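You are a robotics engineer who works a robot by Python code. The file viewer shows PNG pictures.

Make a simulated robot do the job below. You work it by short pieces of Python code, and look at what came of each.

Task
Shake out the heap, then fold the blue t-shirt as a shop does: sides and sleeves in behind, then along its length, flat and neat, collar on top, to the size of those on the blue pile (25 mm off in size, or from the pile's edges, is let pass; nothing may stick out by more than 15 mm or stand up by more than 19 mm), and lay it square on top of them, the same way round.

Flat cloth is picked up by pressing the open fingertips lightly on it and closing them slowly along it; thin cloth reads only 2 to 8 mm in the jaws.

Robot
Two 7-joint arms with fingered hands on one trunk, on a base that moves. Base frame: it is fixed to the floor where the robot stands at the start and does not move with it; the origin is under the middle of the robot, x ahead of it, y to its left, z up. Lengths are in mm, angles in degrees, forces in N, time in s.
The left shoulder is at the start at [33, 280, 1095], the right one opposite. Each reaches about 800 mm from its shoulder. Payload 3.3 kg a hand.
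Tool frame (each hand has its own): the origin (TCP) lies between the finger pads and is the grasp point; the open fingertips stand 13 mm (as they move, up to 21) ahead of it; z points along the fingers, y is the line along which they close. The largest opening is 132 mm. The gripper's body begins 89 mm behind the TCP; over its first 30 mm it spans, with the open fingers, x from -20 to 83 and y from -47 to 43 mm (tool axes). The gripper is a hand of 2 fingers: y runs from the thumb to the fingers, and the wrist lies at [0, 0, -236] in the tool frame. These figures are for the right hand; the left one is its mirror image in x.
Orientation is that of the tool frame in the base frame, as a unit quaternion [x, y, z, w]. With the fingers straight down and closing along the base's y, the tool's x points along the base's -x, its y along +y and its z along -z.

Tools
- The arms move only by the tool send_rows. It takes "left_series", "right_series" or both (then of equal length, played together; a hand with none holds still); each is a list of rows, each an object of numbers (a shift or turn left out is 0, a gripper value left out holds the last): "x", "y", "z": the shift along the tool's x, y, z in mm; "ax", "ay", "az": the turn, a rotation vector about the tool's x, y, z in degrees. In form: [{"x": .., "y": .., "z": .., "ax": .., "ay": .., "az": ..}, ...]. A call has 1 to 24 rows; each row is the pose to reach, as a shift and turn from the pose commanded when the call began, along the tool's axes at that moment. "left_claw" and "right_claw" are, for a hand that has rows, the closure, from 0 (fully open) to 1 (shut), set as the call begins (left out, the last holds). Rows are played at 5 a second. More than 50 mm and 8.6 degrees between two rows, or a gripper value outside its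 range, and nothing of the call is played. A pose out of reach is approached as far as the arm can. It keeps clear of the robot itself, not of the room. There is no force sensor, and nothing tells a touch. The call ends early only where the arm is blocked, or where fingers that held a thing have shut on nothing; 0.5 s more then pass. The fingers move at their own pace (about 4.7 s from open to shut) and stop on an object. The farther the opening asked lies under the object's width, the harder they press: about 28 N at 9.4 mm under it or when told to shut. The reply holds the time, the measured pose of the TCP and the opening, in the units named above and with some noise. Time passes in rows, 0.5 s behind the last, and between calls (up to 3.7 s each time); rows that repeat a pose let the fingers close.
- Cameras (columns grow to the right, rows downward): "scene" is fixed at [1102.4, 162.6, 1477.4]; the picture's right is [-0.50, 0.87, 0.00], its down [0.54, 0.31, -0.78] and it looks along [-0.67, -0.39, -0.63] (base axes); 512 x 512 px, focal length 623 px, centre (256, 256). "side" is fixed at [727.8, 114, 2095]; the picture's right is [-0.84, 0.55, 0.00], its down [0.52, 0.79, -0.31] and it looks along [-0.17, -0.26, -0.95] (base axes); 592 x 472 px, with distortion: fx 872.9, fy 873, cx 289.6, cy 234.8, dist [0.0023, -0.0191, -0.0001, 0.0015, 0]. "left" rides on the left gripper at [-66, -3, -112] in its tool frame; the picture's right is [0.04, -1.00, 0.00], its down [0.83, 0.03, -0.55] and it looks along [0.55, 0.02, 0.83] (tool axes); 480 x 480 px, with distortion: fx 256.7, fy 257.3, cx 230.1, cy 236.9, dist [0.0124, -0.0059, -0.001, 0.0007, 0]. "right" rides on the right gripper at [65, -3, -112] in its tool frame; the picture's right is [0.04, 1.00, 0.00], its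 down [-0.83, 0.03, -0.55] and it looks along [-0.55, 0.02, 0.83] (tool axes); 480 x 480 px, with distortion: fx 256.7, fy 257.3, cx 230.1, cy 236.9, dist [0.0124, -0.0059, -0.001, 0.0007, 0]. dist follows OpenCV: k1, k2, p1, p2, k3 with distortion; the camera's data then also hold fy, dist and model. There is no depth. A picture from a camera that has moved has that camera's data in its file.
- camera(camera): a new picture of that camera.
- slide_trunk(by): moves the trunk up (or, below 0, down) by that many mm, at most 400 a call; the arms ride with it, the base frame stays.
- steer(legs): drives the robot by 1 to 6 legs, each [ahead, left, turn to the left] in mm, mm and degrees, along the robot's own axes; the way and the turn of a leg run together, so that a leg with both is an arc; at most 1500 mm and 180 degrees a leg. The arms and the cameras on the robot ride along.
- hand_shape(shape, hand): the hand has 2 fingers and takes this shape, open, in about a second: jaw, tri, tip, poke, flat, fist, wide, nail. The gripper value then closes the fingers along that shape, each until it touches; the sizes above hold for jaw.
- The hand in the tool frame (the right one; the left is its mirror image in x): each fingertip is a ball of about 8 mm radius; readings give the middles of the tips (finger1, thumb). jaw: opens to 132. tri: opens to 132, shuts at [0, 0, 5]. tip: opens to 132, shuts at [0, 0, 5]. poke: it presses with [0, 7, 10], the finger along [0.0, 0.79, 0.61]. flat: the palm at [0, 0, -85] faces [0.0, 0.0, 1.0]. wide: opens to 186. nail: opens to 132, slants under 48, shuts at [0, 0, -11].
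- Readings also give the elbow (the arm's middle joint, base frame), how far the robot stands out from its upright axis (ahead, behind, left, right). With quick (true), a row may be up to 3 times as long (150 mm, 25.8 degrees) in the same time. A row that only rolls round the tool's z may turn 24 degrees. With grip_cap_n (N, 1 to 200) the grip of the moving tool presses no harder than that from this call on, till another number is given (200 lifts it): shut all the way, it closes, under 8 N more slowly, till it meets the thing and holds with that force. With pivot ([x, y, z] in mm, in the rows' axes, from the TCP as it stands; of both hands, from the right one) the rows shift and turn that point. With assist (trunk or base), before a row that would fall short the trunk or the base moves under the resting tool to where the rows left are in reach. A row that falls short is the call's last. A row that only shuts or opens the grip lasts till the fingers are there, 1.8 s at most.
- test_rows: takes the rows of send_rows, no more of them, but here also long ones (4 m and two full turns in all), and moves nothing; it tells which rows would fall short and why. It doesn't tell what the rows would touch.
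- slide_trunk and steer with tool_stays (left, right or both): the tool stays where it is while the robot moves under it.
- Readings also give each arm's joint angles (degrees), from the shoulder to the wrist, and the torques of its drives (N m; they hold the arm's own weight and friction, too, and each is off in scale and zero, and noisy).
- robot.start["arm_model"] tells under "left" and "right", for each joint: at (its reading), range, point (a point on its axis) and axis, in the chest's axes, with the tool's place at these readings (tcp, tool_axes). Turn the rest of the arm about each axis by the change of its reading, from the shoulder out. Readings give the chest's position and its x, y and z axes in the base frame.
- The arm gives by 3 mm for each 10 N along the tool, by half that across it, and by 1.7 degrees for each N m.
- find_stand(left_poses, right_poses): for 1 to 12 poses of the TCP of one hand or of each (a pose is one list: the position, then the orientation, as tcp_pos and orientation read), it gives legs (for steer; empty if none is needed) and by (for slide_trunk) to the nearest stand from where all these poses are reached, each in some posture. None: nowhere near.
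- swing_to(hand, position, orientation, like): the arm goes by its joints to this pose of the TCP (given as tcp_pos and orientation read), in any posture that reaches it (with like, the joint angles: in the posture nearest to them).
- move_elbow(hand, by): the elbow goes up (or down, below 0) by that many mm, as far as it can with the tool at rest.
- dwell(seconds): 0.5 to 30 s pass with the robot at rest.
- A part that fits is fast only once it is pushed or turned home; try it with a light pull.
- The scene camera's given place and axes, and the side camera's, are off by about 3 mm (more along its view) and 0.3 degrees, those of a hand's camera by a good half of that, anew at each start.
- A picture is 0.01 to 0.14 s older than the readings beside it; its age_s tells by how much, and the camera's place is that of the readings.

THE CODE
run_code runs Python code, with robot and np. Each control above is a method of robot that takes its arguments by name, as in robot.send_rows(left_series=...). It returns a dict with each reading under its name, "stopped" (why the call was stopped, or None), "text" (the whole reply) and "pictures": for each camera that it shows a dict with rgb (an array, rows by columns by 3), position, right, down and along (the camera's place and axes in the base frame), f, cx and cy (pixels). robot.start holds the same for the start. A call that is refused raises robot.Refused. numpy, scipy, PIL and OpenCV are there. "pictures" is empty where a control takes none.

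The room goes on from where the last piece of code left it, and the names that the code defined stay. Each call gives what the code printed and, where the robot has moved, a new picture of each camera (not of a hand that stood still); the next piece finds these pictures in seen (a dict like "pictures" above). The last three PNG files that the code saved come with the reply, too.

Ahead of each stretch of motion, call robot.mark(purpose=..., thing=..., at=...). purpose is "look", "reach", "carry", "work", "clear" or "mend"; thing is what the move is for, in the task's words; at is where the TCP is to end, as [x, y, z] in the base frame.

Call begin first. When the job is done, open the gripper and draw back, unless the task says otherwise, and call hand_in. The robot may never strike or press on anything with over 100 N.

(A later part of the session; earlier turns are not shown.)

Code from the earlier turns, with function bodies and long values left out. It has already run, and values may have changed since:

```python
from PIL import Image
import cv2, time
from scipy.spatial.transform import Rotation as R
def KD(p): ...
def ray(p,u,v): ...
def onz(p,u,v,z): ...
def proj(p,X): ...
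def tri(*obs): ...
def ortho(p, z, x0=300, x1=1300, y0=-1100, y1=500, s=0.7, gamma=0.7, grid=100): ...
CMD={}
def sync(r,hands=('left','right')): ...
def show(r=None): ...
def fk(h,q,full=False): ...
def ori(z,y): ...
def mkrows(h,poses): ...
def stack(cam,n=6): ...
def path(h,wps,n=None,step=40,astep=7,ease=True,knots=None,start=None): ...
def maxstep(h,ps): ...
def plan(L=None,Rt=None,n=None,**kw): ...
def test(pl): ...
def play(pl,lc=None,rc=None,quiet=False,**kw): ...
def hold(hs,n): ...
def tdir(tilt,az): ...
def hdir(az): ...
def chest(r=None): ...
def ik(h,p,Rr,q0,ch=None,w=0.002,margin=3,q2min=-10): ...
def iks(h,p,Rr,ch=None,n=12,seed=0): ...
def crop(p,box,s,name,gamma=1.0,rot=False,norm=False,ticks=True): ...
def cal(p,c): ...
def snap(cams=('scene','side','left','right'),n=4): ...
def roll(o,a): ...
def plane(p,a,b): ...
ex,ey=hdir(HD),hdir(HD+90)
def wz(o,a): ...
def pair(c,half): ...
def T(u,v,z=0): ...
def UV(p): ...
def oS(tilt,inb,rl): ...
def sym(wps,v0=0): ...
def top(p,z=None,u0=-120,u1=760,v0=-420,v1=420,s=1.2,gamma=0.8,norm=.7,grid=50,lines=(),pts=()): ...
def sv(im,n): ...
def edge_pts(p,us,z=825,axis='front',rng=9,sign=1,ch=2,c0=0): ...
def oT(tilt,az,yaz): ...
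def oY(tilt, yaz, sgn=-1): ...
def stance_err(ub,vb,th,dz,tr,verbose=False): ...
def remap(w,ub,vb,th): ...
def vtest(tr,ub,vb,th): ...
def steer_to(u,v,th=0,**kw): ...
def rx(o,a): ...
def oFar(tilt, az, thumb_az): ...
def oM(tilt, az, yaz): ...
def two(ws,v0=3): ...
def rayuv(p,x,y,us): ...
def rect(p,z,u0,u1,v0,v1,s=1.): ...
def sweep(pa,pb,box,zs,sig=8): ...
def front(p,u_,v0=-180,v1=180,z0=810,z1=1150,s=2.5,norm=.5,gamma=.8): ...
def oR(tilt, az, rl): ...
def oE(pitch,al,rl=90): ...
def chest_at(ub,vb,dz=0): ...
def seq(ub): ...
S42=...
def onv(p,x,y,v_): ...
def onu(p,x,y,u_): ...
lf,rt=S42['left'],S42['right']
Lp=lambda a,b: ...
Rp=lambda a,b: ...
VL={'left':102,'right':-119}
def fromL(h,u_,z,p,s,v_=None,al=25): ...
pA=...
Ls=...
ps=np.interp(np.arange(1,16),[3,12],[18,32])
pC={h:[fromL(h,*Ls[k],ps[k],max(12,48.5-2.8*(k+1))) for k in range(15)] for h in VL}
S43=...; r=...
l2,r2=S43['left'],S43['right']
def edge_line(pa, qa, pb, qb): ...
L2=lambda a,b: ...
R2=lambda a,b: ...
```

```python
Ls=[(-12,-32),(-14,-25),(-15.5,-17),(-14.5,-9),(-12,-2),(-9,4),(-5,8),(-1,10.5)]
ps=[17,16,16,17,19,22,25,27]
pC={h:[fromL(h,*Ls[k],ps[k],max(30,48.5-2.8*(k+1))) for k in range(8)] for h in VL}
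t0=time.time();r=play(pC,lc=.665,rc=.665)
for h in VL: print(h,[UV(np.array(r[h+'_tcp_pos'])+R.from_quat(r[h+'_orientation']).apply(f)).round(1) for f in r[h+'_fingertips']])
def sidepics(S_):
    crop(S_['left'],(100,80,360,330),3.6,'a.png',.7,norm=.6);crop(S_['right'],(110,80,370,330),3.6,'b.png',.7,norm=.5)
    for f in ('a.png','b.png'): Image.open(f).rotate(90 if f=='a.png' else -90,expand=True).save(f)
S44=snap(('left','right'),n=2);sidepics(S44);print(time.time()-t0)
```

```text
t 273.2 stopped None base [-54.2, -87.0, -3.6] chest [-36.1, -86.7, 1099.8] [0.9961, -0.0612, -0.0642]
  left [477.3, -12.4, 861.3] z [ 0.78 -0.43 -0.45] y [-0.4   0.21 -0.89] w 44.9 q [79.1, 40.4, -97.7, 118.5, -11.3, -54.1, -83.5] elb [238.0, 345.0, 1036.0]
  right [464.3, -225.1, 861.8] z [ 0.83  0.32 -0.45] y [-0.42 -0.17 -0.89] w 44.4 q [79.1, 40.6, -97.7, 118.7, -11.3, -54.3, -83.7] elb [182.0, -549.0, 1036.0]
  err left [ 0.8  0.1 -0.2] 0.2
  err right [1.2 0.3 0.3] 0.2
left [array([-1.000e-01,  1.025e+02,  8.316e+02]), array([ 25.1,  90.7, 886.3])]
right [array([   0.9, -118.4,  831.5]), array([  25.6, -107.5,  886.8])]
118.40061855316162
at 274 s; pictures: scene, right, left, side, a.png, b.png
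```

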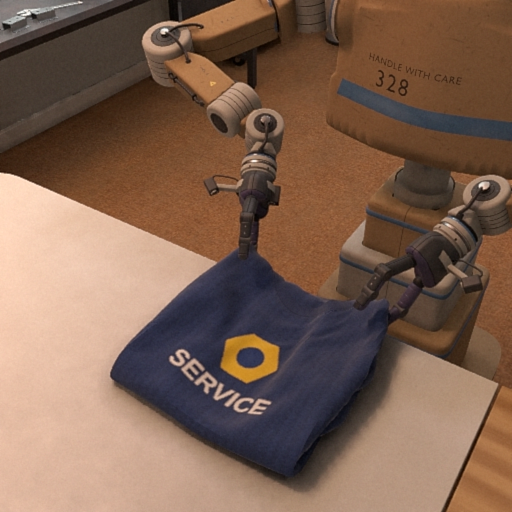

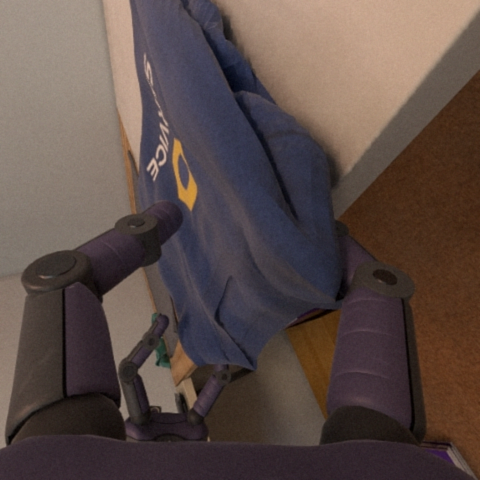

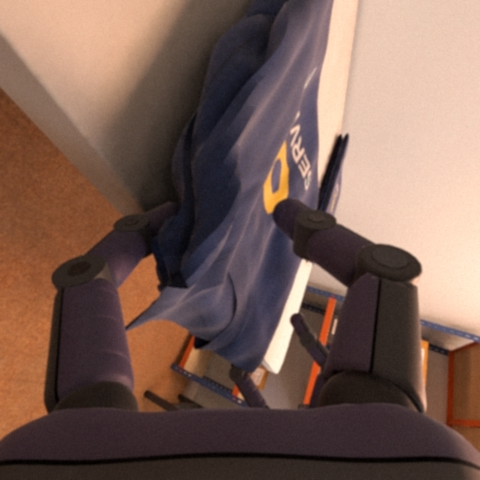

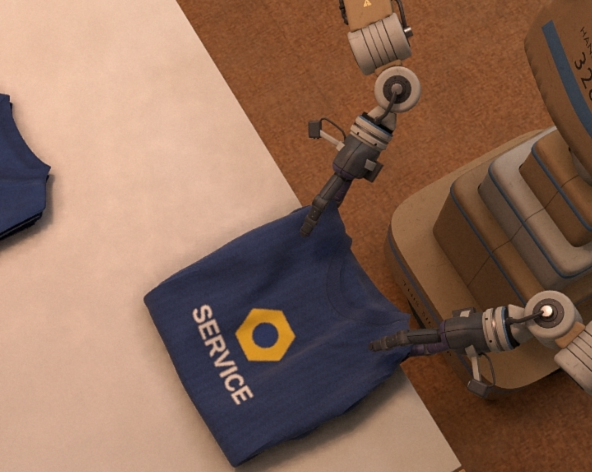

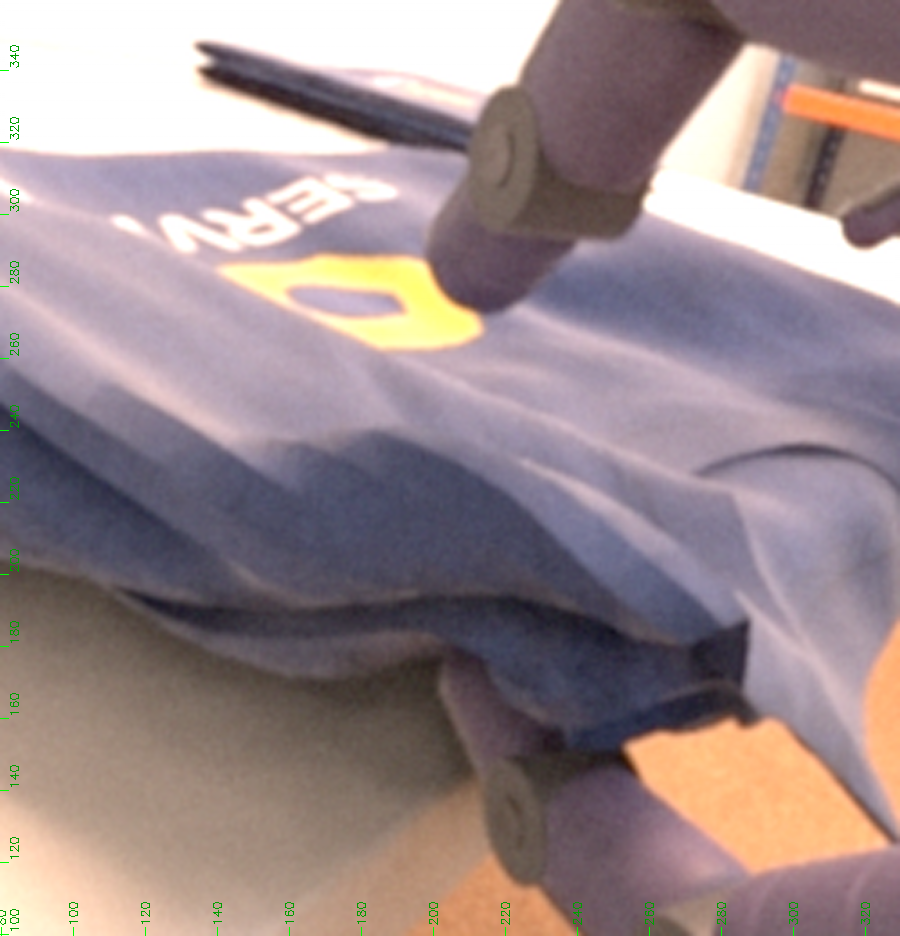

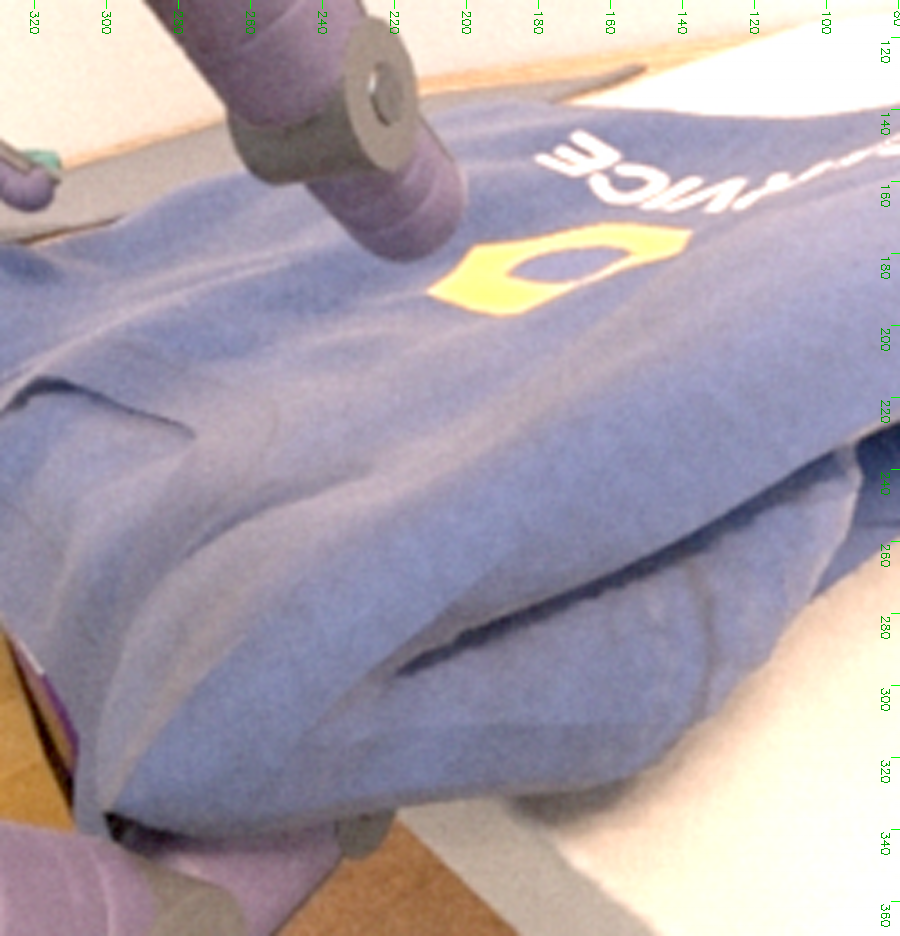

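```python
pC={h:[fromL(h,min(2,-.5+.6*k),11+.2*k,27,max(12,30.5-2.8*(k+1))) for k in range(9)] for h in VL}
t0=time.time();r=play(pC,lc=1,rc=1)
print(r['left_fingertips'],r['right_fingertips'])
for h in VL: print(h,[UV(np.array(r[h+'_tcp_pos'])+R.from_quat(r[h+'_orientation']).apply(f)).round(1) for f in r[h+'_fingertips']])
S45=snap(('left','right'),n=2);sidepics(S45);print(time.time()-t0)
```

```text
t 276.1 stopped None base [-54.2, -87.0, -3.6] chest [-36.1, -86.6, 1099.8] [0.9961, -0.0613, -0.0642]
  left [472.7, -8.8, 846.5] z [ 0.78 -0.43 -0.45] y [-0.4   0.22 -0.89] w 0.0 q [76.8, 41.0, -100.0, 118.3, -4.5, -53.9, -89.0] elb [233.0, 348.0, 1027.0]
  right [459.5, -228.1, 847.3] z [ 0.83  0.32 -0.46] y [-0.42 -0.17 -0.89] w 0.0 q [76.9, 41.2, -99.8, 118.5, -4.9, -54.2, -89.0] elb [178.0, -552.0, 1027.0]
  err left [ 0.4  0.  -1.1] 0.1
  err right [ 1.1  0.4 -0.3] 0.2
[[-0.1, 12.7, 6.7], [0.1, -7.9, 6.0]] [[0.1, 8.8, 6.5], [0.4, -9.1, 4.6]]
left [array([  3.5, 101.6, 832.1]), array([ 11.4,  97.8, 850.8])]
right [array([   5.6, -117.5,  836.5]), array([  11.6, -114.9,  853.3])]
119.63228917121887
at 276 s; pictures: scene, right, left, side, a.png, b.png
```

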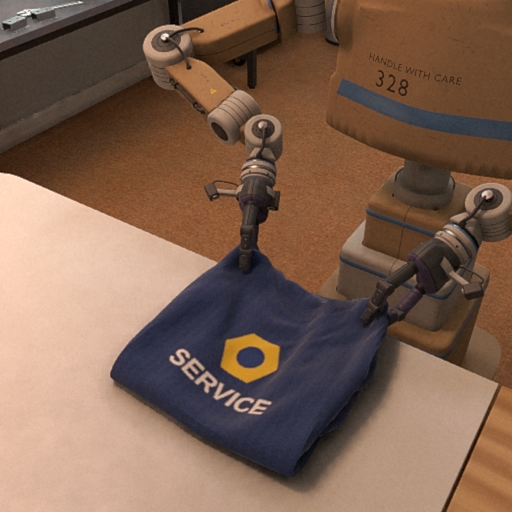

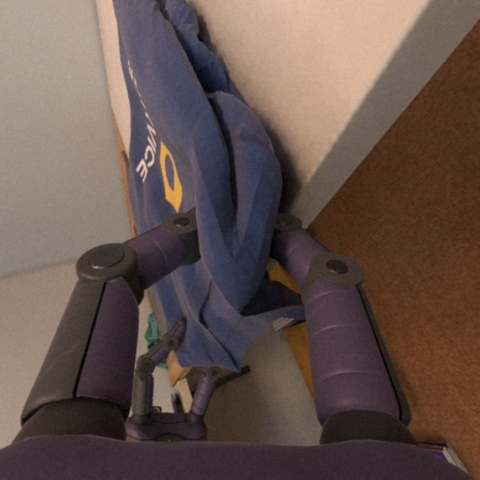

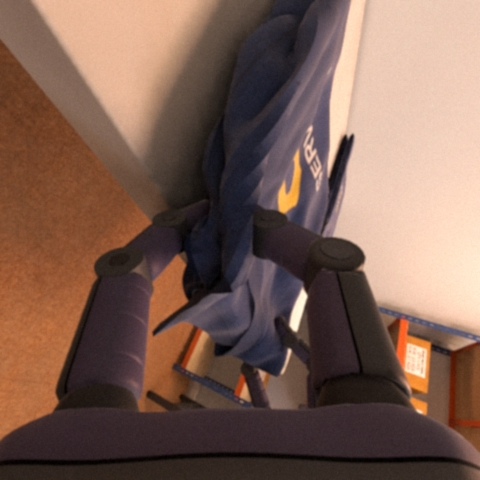

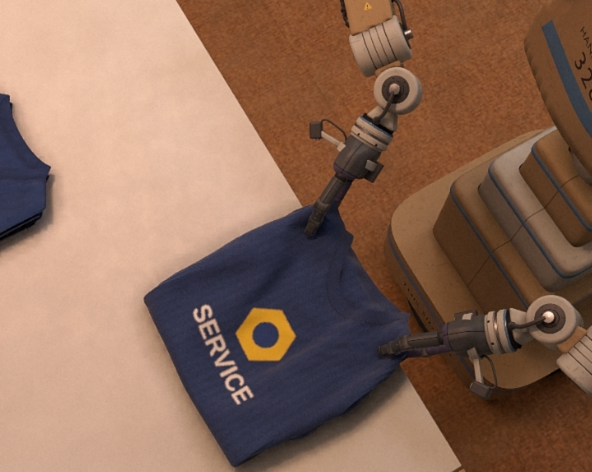

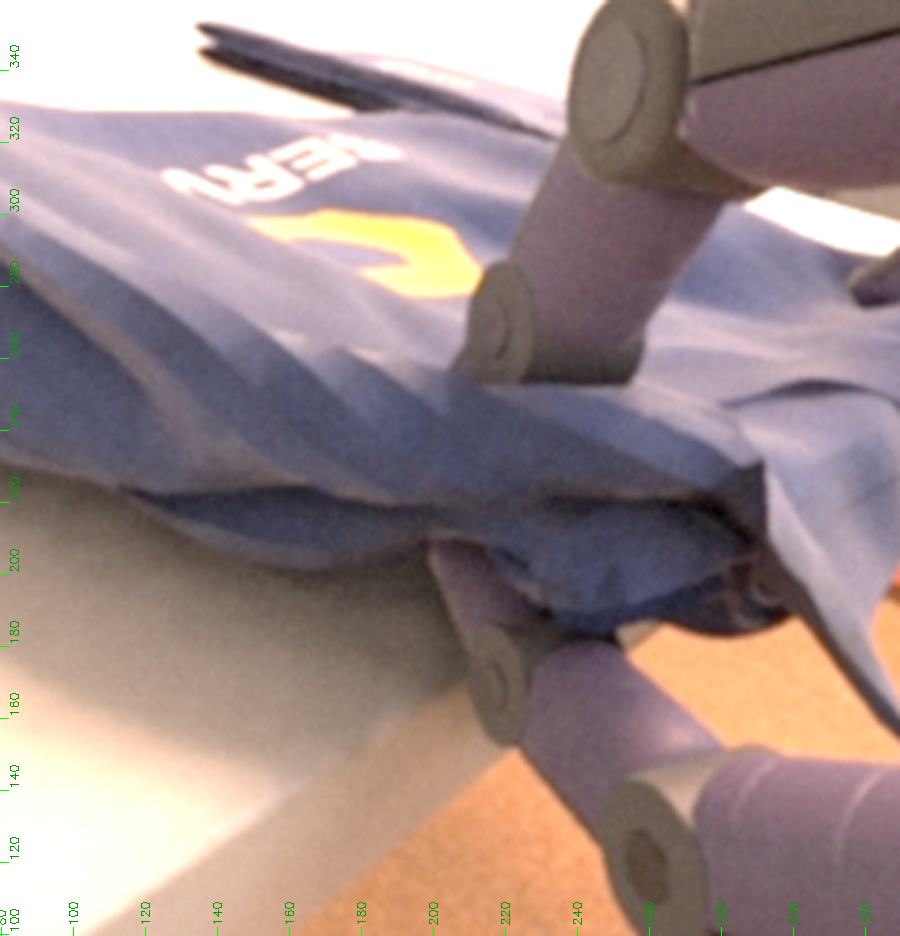

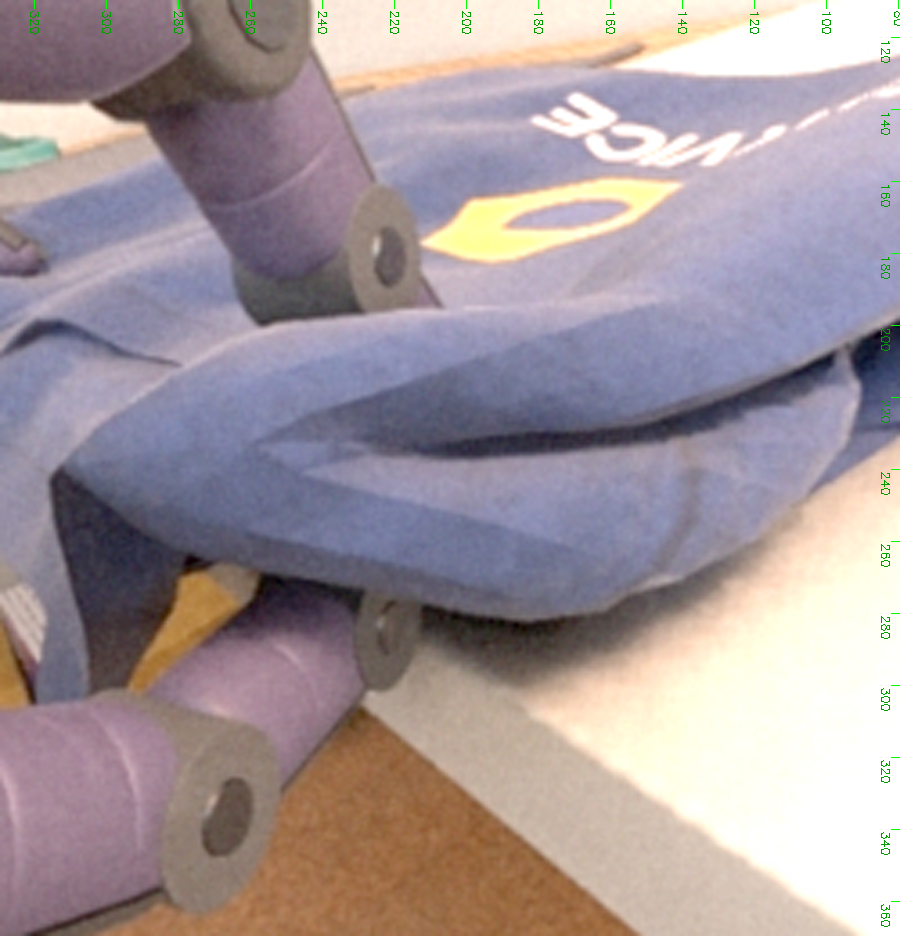

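```python
print(UV(CMD['left'][0]),UV(CMD['right'][0]))
robot.mark(purpose='carry',thing="folded t-shirt to the blue pile",at=T(378,-365,885).round().tolist())
pL=plan(**sym([(16,107,880,oE(29,25)),(50,107,945,oE(30,25))],v0=-8.5),step=24);r=test(pL)
if 'every row' in r['text']:
    t0=time.time();r=play(pL);print(r['left_fingertips'],r['right_fingertips'],time.time()-t0)
    S46=snap(('left','right','scene'),n=2)
    def wide(S_):
        for c,nm,k,nr in (('left','a.png',1,.6),('right','b.png',-1,.5)):
            im=np.rot90(S_[c]['rgb'],k).astype(np.float32)/255/nr
            Image.fromarray((255*cv2.resize(im.clip(0,1)**.7,None,fx=2,fy=2,interpolation=cv2.INTER_CUBIC).clip(0,1)).astype(np.uint8)).save(nm)
    wide(S46)
```

```text
[  2.89983075 101.58040203 847.56203079] [   2.89983075 -118.58040203  847.56203079]
TEST 7 rows: every row is in reach
left fingertips at the last pose, as now bent (base frame): [[520.0, -15.0, 930.0], [527.0, -19.0, 947.0]]
right fingertips at the last pose, as now bent (base frame): [[507.0, -228.0, 934.0], [515.0, -225.0, 950.0]]
t 278.1 stopped None base [-54.2, -87.0, -3.6] chest [-35.2, -86.6, 1097.0] [0.9959, -0.0613, -0.0661]
  left [519.8, -14.7, 944.1] z [ 0.76 -0.41 -0.5 ] y [-0.44  0.24 -0.86] w 0.0 q [94.6, 35.5, -87.1, 110.9, -46.5, -40.4, -57.1] elb [259.0, 322.0, 1103.0]
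  right [506.0, -227.6, 945.2] z [ 0.81  0.32 -0.5 ] y [-0.46 -0.18 -0.87] w 0.0 q [94.5, 36.0, -87.1, 111.5, -46.0, -40.6, -57.3] elb [205.0, -531.0, 1103.0]
  err left [ 0.7  0.1 -0.9] 0.3
  err right [0.4 0.8 0.2] 0.2
[[-0.1, 12.7, 6.7], [-0.3, -7.6, 4.8]] [[0.1, 8.8, 6.5], [0.4, -9.1, 4.6]] 93.4511570930481
at 279 s; pictures: scene, right, left, side, a.png, b.png
```

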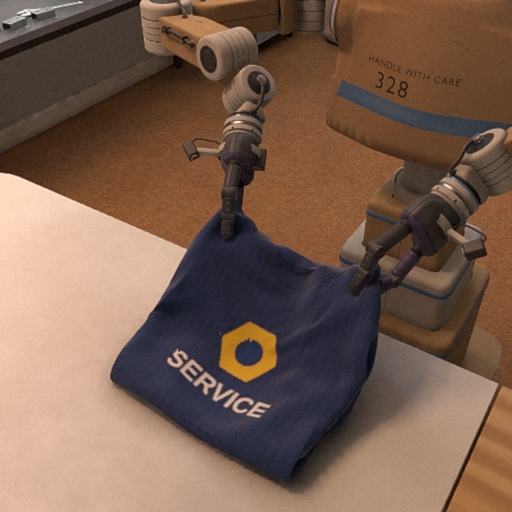

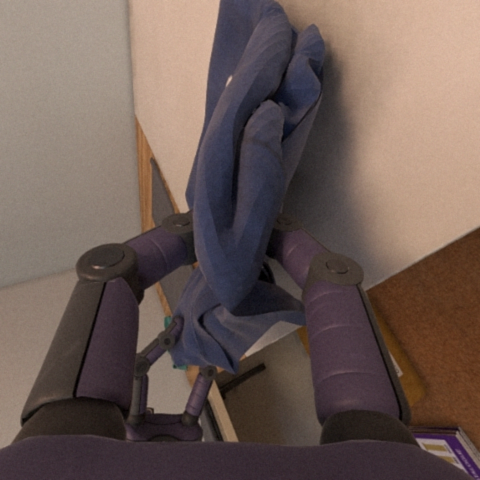

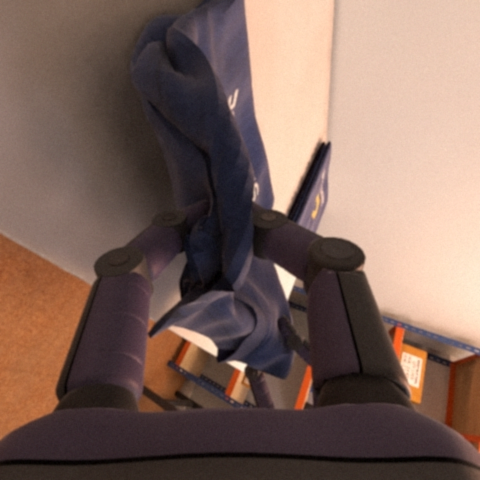

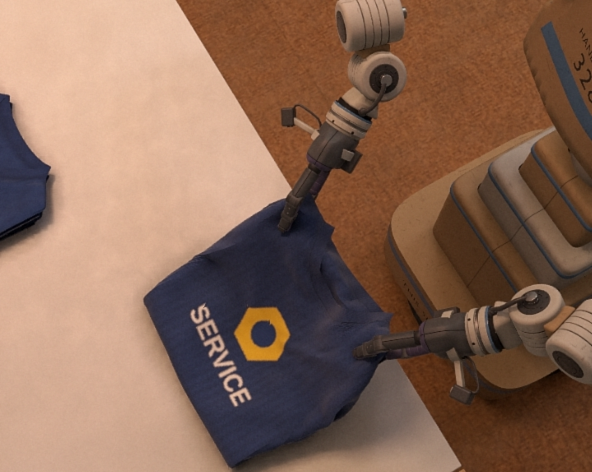

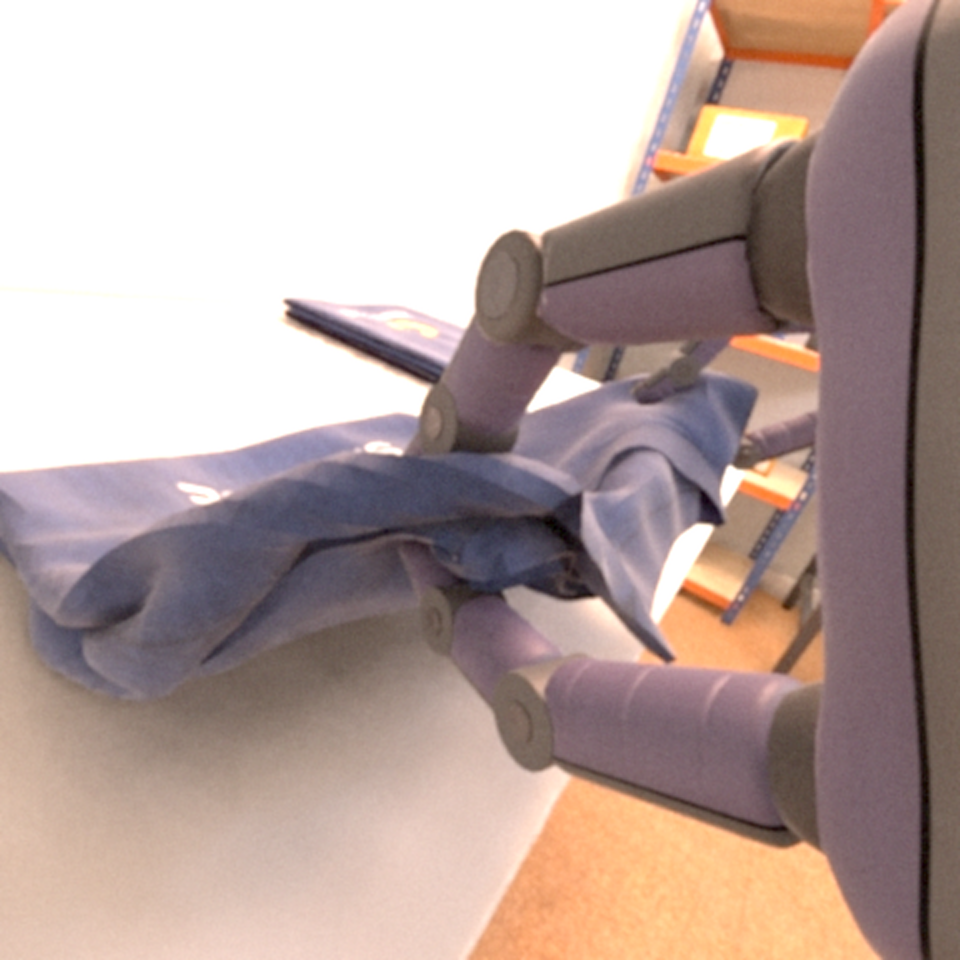

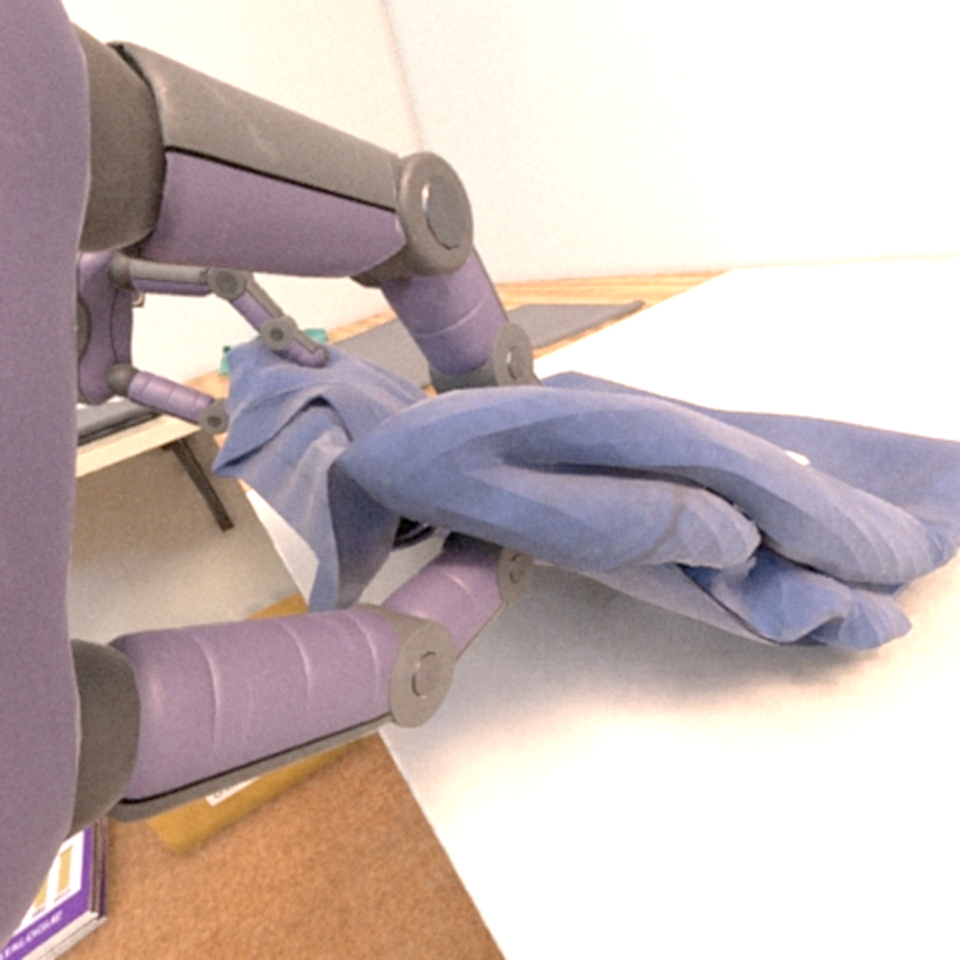

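```python
pL=plan(**sym([(130,107,1040,oE(27,25)),(215,107,1125,oE(18,25)),(240,107,1190,oE(11,25))],v0=-8.5),step=30);r=test(pL)
if 'every row' in r['text']:
    t0=time.time();r=play(pL);print(r['left_fingertips'],r['right_fingertips'],time.time()-t0)
    S47=snap(n=1);wide(S47)
    crop(S47['scene'],(70,100,420,512),2.4,'c.png',0.8,norm=.5)
```

```text
TEST 13 rows: every row is in reach
left fingertips at the last pose, as now bent (base frame): [[713.0, -29.0, 1176.0], [715.0, -30.0, 1195.0]]
right fingertips at the last pose, as now bent (base frame): [[699.0, -238.0, 1180.0], [702.0, -237.0, 1198.0]]
t 282.3 stopped None base [-54.2, -87.0, -3.6] chest [-34.1, -86.7, 1097.0] [0.9959, -0.0613, -0.0671]
  left [708.7, -27.0, 1188.9] z [ 0.86 -0.47 -0.19] y [-0.17  0.09 -0.98] w 0.0 q [110.1, 13.0, -82.0, 44.7, -30.8, -6.6, -85.8] elb [276.0, 213.0, 1183.0]
  right [695.2, -240.2, 1190.4] z [ 0.91  0.36 -0.19] y [-0.18 -0.07 -0.98] w 0.0 q [110.2, 13.5, -81.8, 45.0, -31.0, -6.4, -85.7] elb [236.0, -425.0, 1184.0]
  err left [-0.  -0.2 -1.1] 0.2
  err right [-0.1  0.1  0.4] 0.2
[[0.2, 11.7, 5.7], [0.3, -8.0, 6.6]] [[0.1, 8.8, 6.5], [0.2, -9.0, 5.7]] 167.59957098960876
at 283 s; pictures: scene, right, left, side, a.png, b.png, c.png
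```

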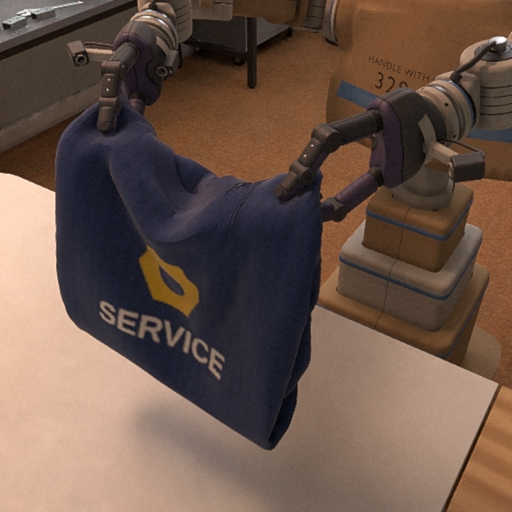

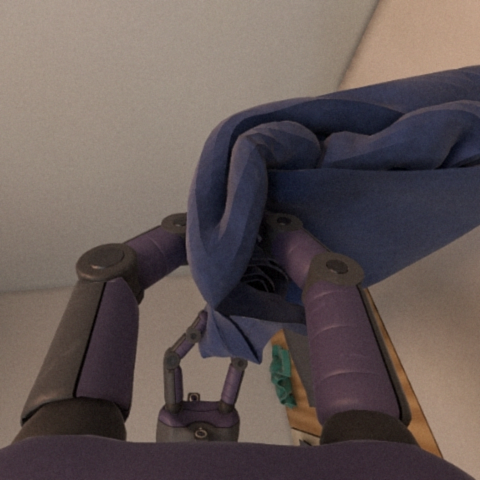

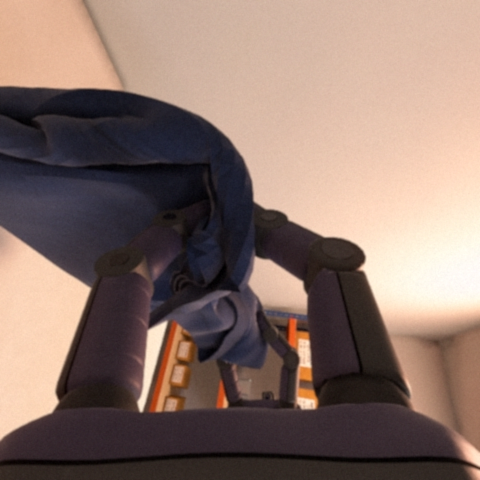

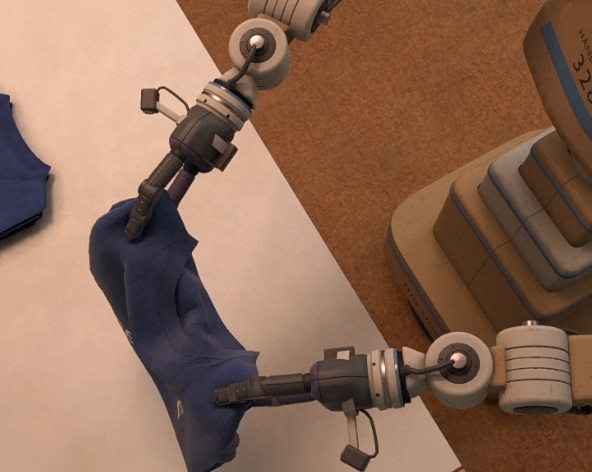

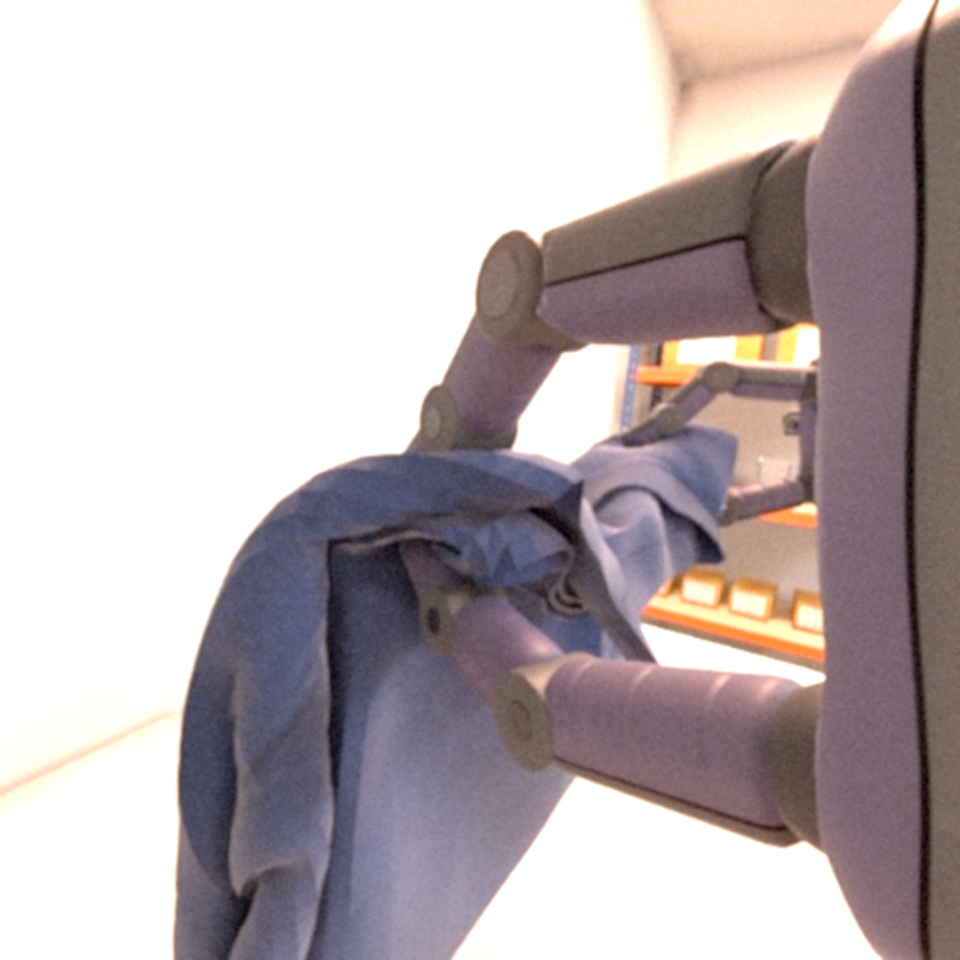

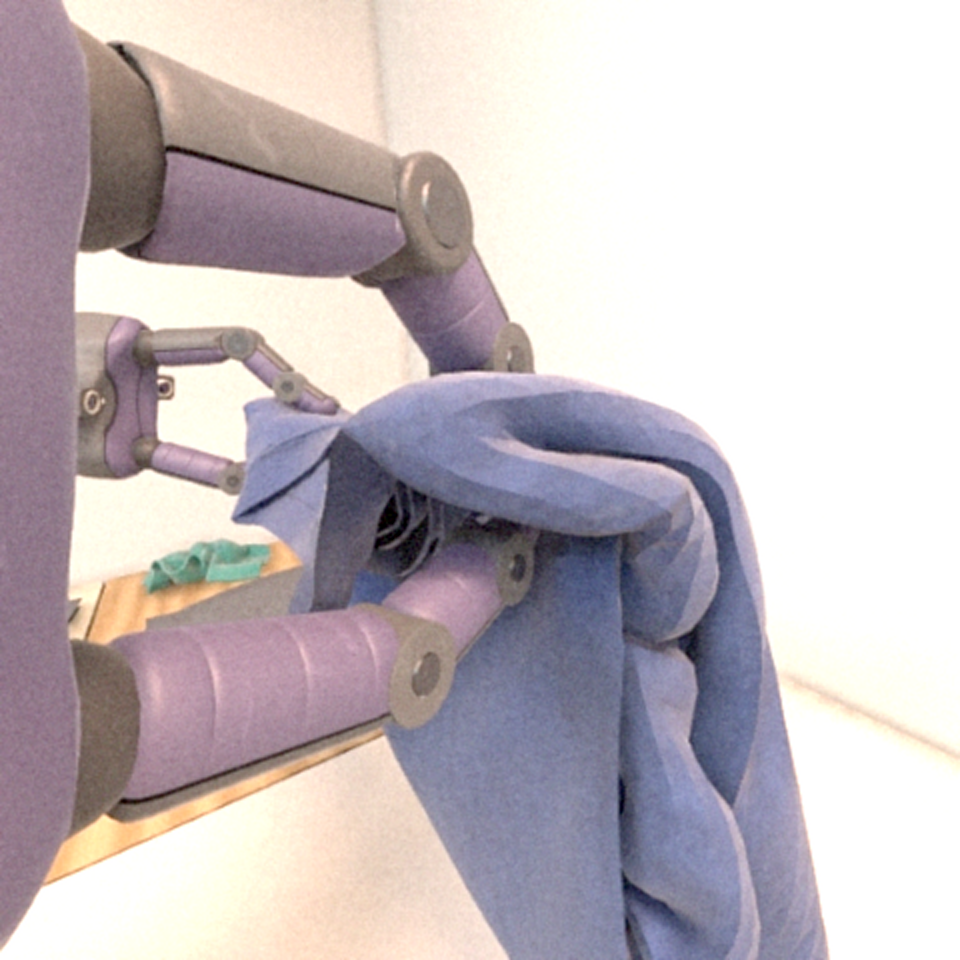

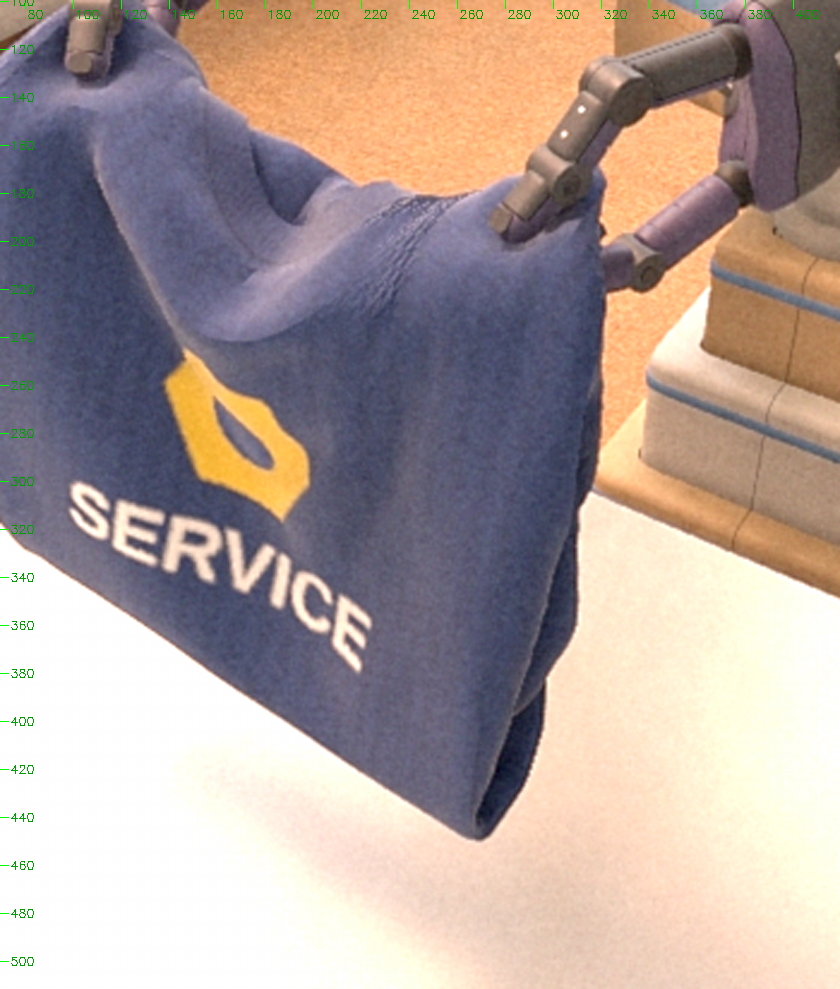

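```python
S48=snap(('scene','side'),n=4)
crop(S48['scene'],(40,220,340,470),3.4,'a.png',0.8,norm=.45)
crop(S48['side'],(70,180,300,472),3.4,'b.png',0.8,norm=.4)
sc=S48['scene']
for v_ in (120,131,140): print('L corner',onv(sc,270,448,v_))
for v_ in (-140,-150): print('R corner',onv(sc,76,324,v_))
show()
```

```text
L corner [309. 120. 106.]
L corner [327. 131. 137.]
L corner [342. 140. 163.]
R corner [ 316. -140.  143.]
R corner [ 309. -150.  132.]
t 282.3 stopped None base [-54.2, -87.0, -3.6] chest [-34.1, -86.7, 1097.0] [0.9959, -0.0613, -0.0671]
  left [708.7, -27.0, 1188.9] z [ 0.86 -0.47 -0.19] y [-0.17  0.09 -0.98] w 0.0 q [110.1, 13.0, -82.0, 44.7, -30.8, -6.6, -85.8] elb [276.0, 213.0, 1183.0]
  right [695.2, -240.2, 1190.4] z [ 0.91  0.36 -0.19] y [-0.18 -0.07 -0.98] w 0.0 q [110.2, 13.5, -81.8, 45.0, -31.0, -6.4, -85.7] elb [236.0, -425.0, 1184.0]
at 283 s; pictures: a.png, b.png
```

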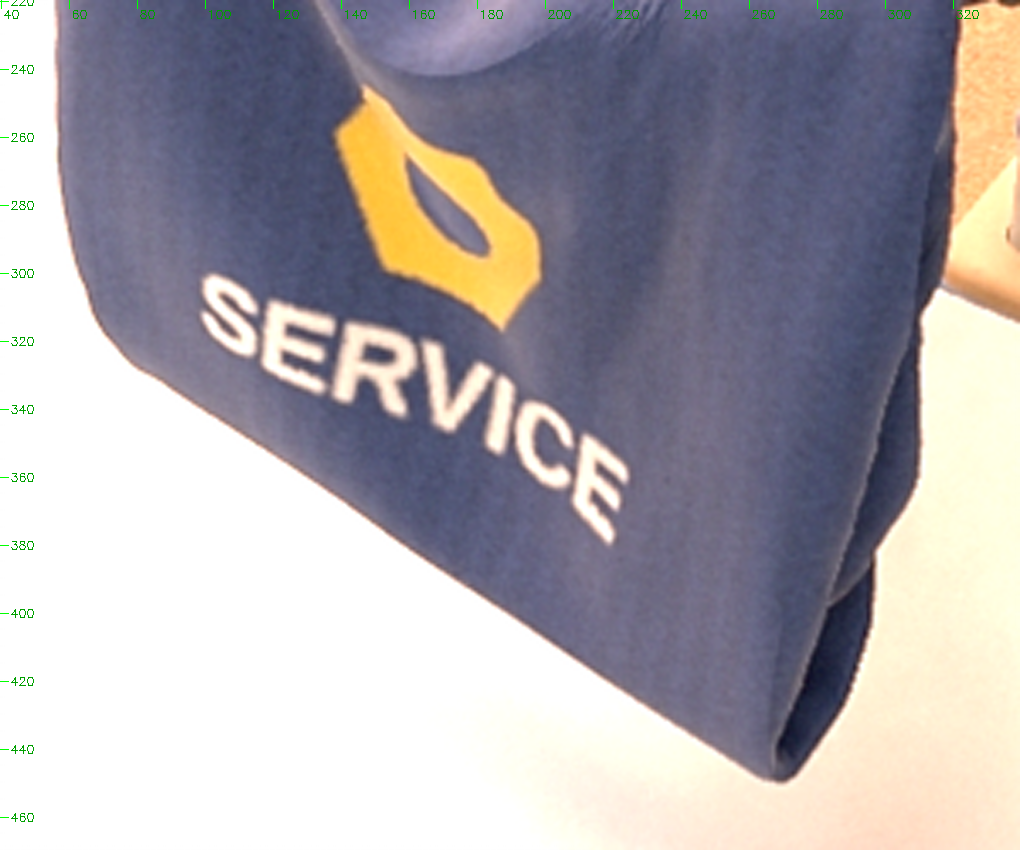

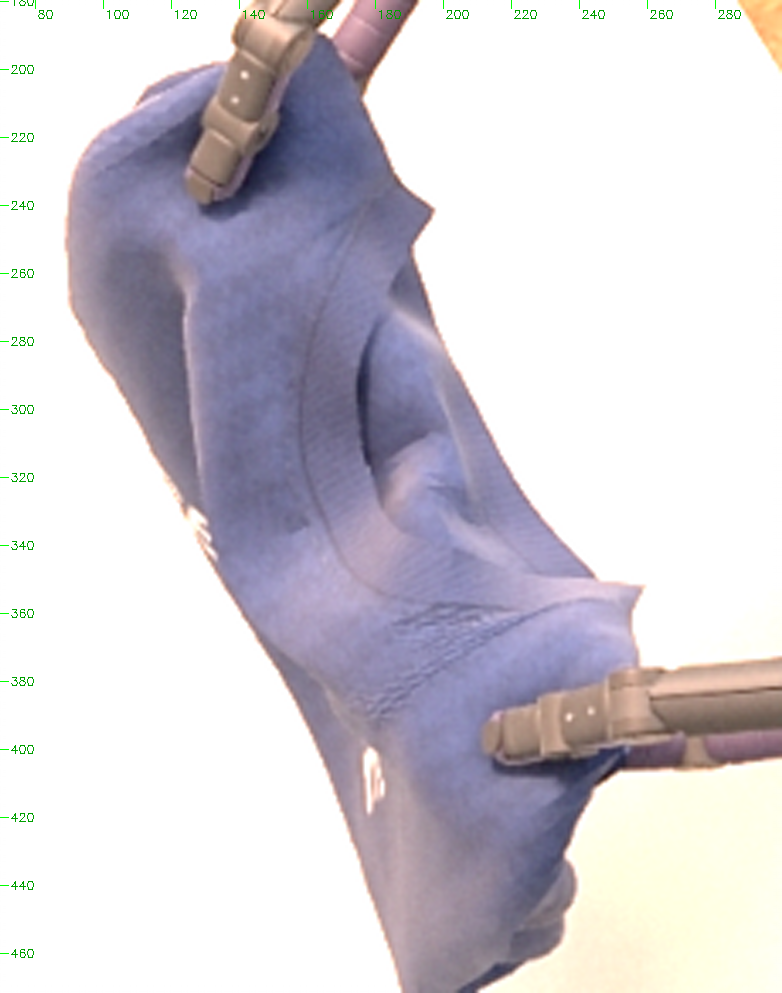

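```python
sd=S48['side']
for nm,a,b in [('E',(219,363),(180,410)),('E low',(220,379),(179,417)),('S',(107,312),(127,336))]:
    X=tri((sc,*a),(sd,*b));print(nm,X[1],UV(X[0]).round())
for q in [(90,268),(110,305),(140,358),(165,405),(188,472)]: print(q,[UV(onz(sd,*q,z)).round()[:2].tolist() for z in (945,1000,1080)])
for z in (925,935,945,955): print(z,[UV(onz(sc,*q,z)).round()[:2].tolist() for q in ((270,449),(200,407),(140,368),(80,328))])
print(UV(CMD['left'][0]),UV(CMD['right'][0]))
```

```text
E [0.1, 0.1] [ 301.   54. 1008.]
E low [0.3, 0.3] [307.  59. 992.]
S [8.1, 8.1] [ 321.  -62. 1029.]
(90, 268) [[323.0, -189.0], [320.0, -169.0], [315.0, -139.0]]
(110, 305) [[322.0, -129.0], [319.0, -111.0], [314.0, -85.0]]
(140, 358) [[319.0, -44.0], [316.0, -30.0], [311.0, -10.0]]
(165, 405) [[319.0, 28.0], [315.0, 38.0], [311.0, 53.0]]
(188, 472) [[332.0, 118.0], [328.0, 124.0], [322.0, 132.0]]
925 [[308.0, 120.0], [307.0, 29.0], [301.0, -62.0], [294.0, -167.0]]
935 [[314.0, 123.0], [312.0, 34.0], [307.0, -55.0], [300.0, -158.0]]
945 [[320.0, 127.0], [318.0, 39.0], [313.0, -49.0], [306.0, -149.0]]
955 [[325.0, 130.0], [324.0, 44.0], [319.0, -42.0], [312.0, -141.0]]
[ 240.    98.5 1190. ] [ 240.  -115.5 1190. ]
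at 283 s; pictures: none, as the robot has not moved
```

```python
t0=time.time()
r=steer_to(-182,-467,0);show();print(UV(r['left_tcp_pos']),UV(r['right_tcp_pos']),r['left_fingertips'],r['right_fingertips'],time.time()-t0)
S49=snap(('left','right','side'),n=2);wide(S49)
```

```text
leg [ 335.6 -457.5    0. ]
base uv [-181. -460.] 0.4
t 286.3 stopped None base [253.3, -557.5, -3.2] chest [272.2, -558.8, 1097.0] [0.9962, -0.0563, -0.0667]
  left [1014.9, -495.3, 1190.2] z [ 0.87 -0.46 -0.19] y [-0.16  0.09 -0.98] w 0.0 q [110.2, 12.9, -82.0, 44.5, -30.9, -6.5, -85.8] elb [581.0, -258.0, 1184.0]
  right [1001.5, -707.4, 1191.4] z [ 0.91  0.37 -0.19] y [-0.17 -0.07 -0.98] w 0.0 q [110.2, 13.6, -81.7, 45.4, -31.0, -6.7, -85.6] elb [544.0, -897.0, 1184.0]
[ 575.00413859 -349.88561074 1190.2       ] [ 574.94844963 -562.4084728  1191.4       ] [[0.2, 11.7, 5.7], [0.3, -8.0, 6.6]] [[0.1, 8.8, 6.5], [0.2, -9.0, 5.7]] 127.70415544509888
at 288 s; pictures: scene, right, left, side, a.png, b.png
```

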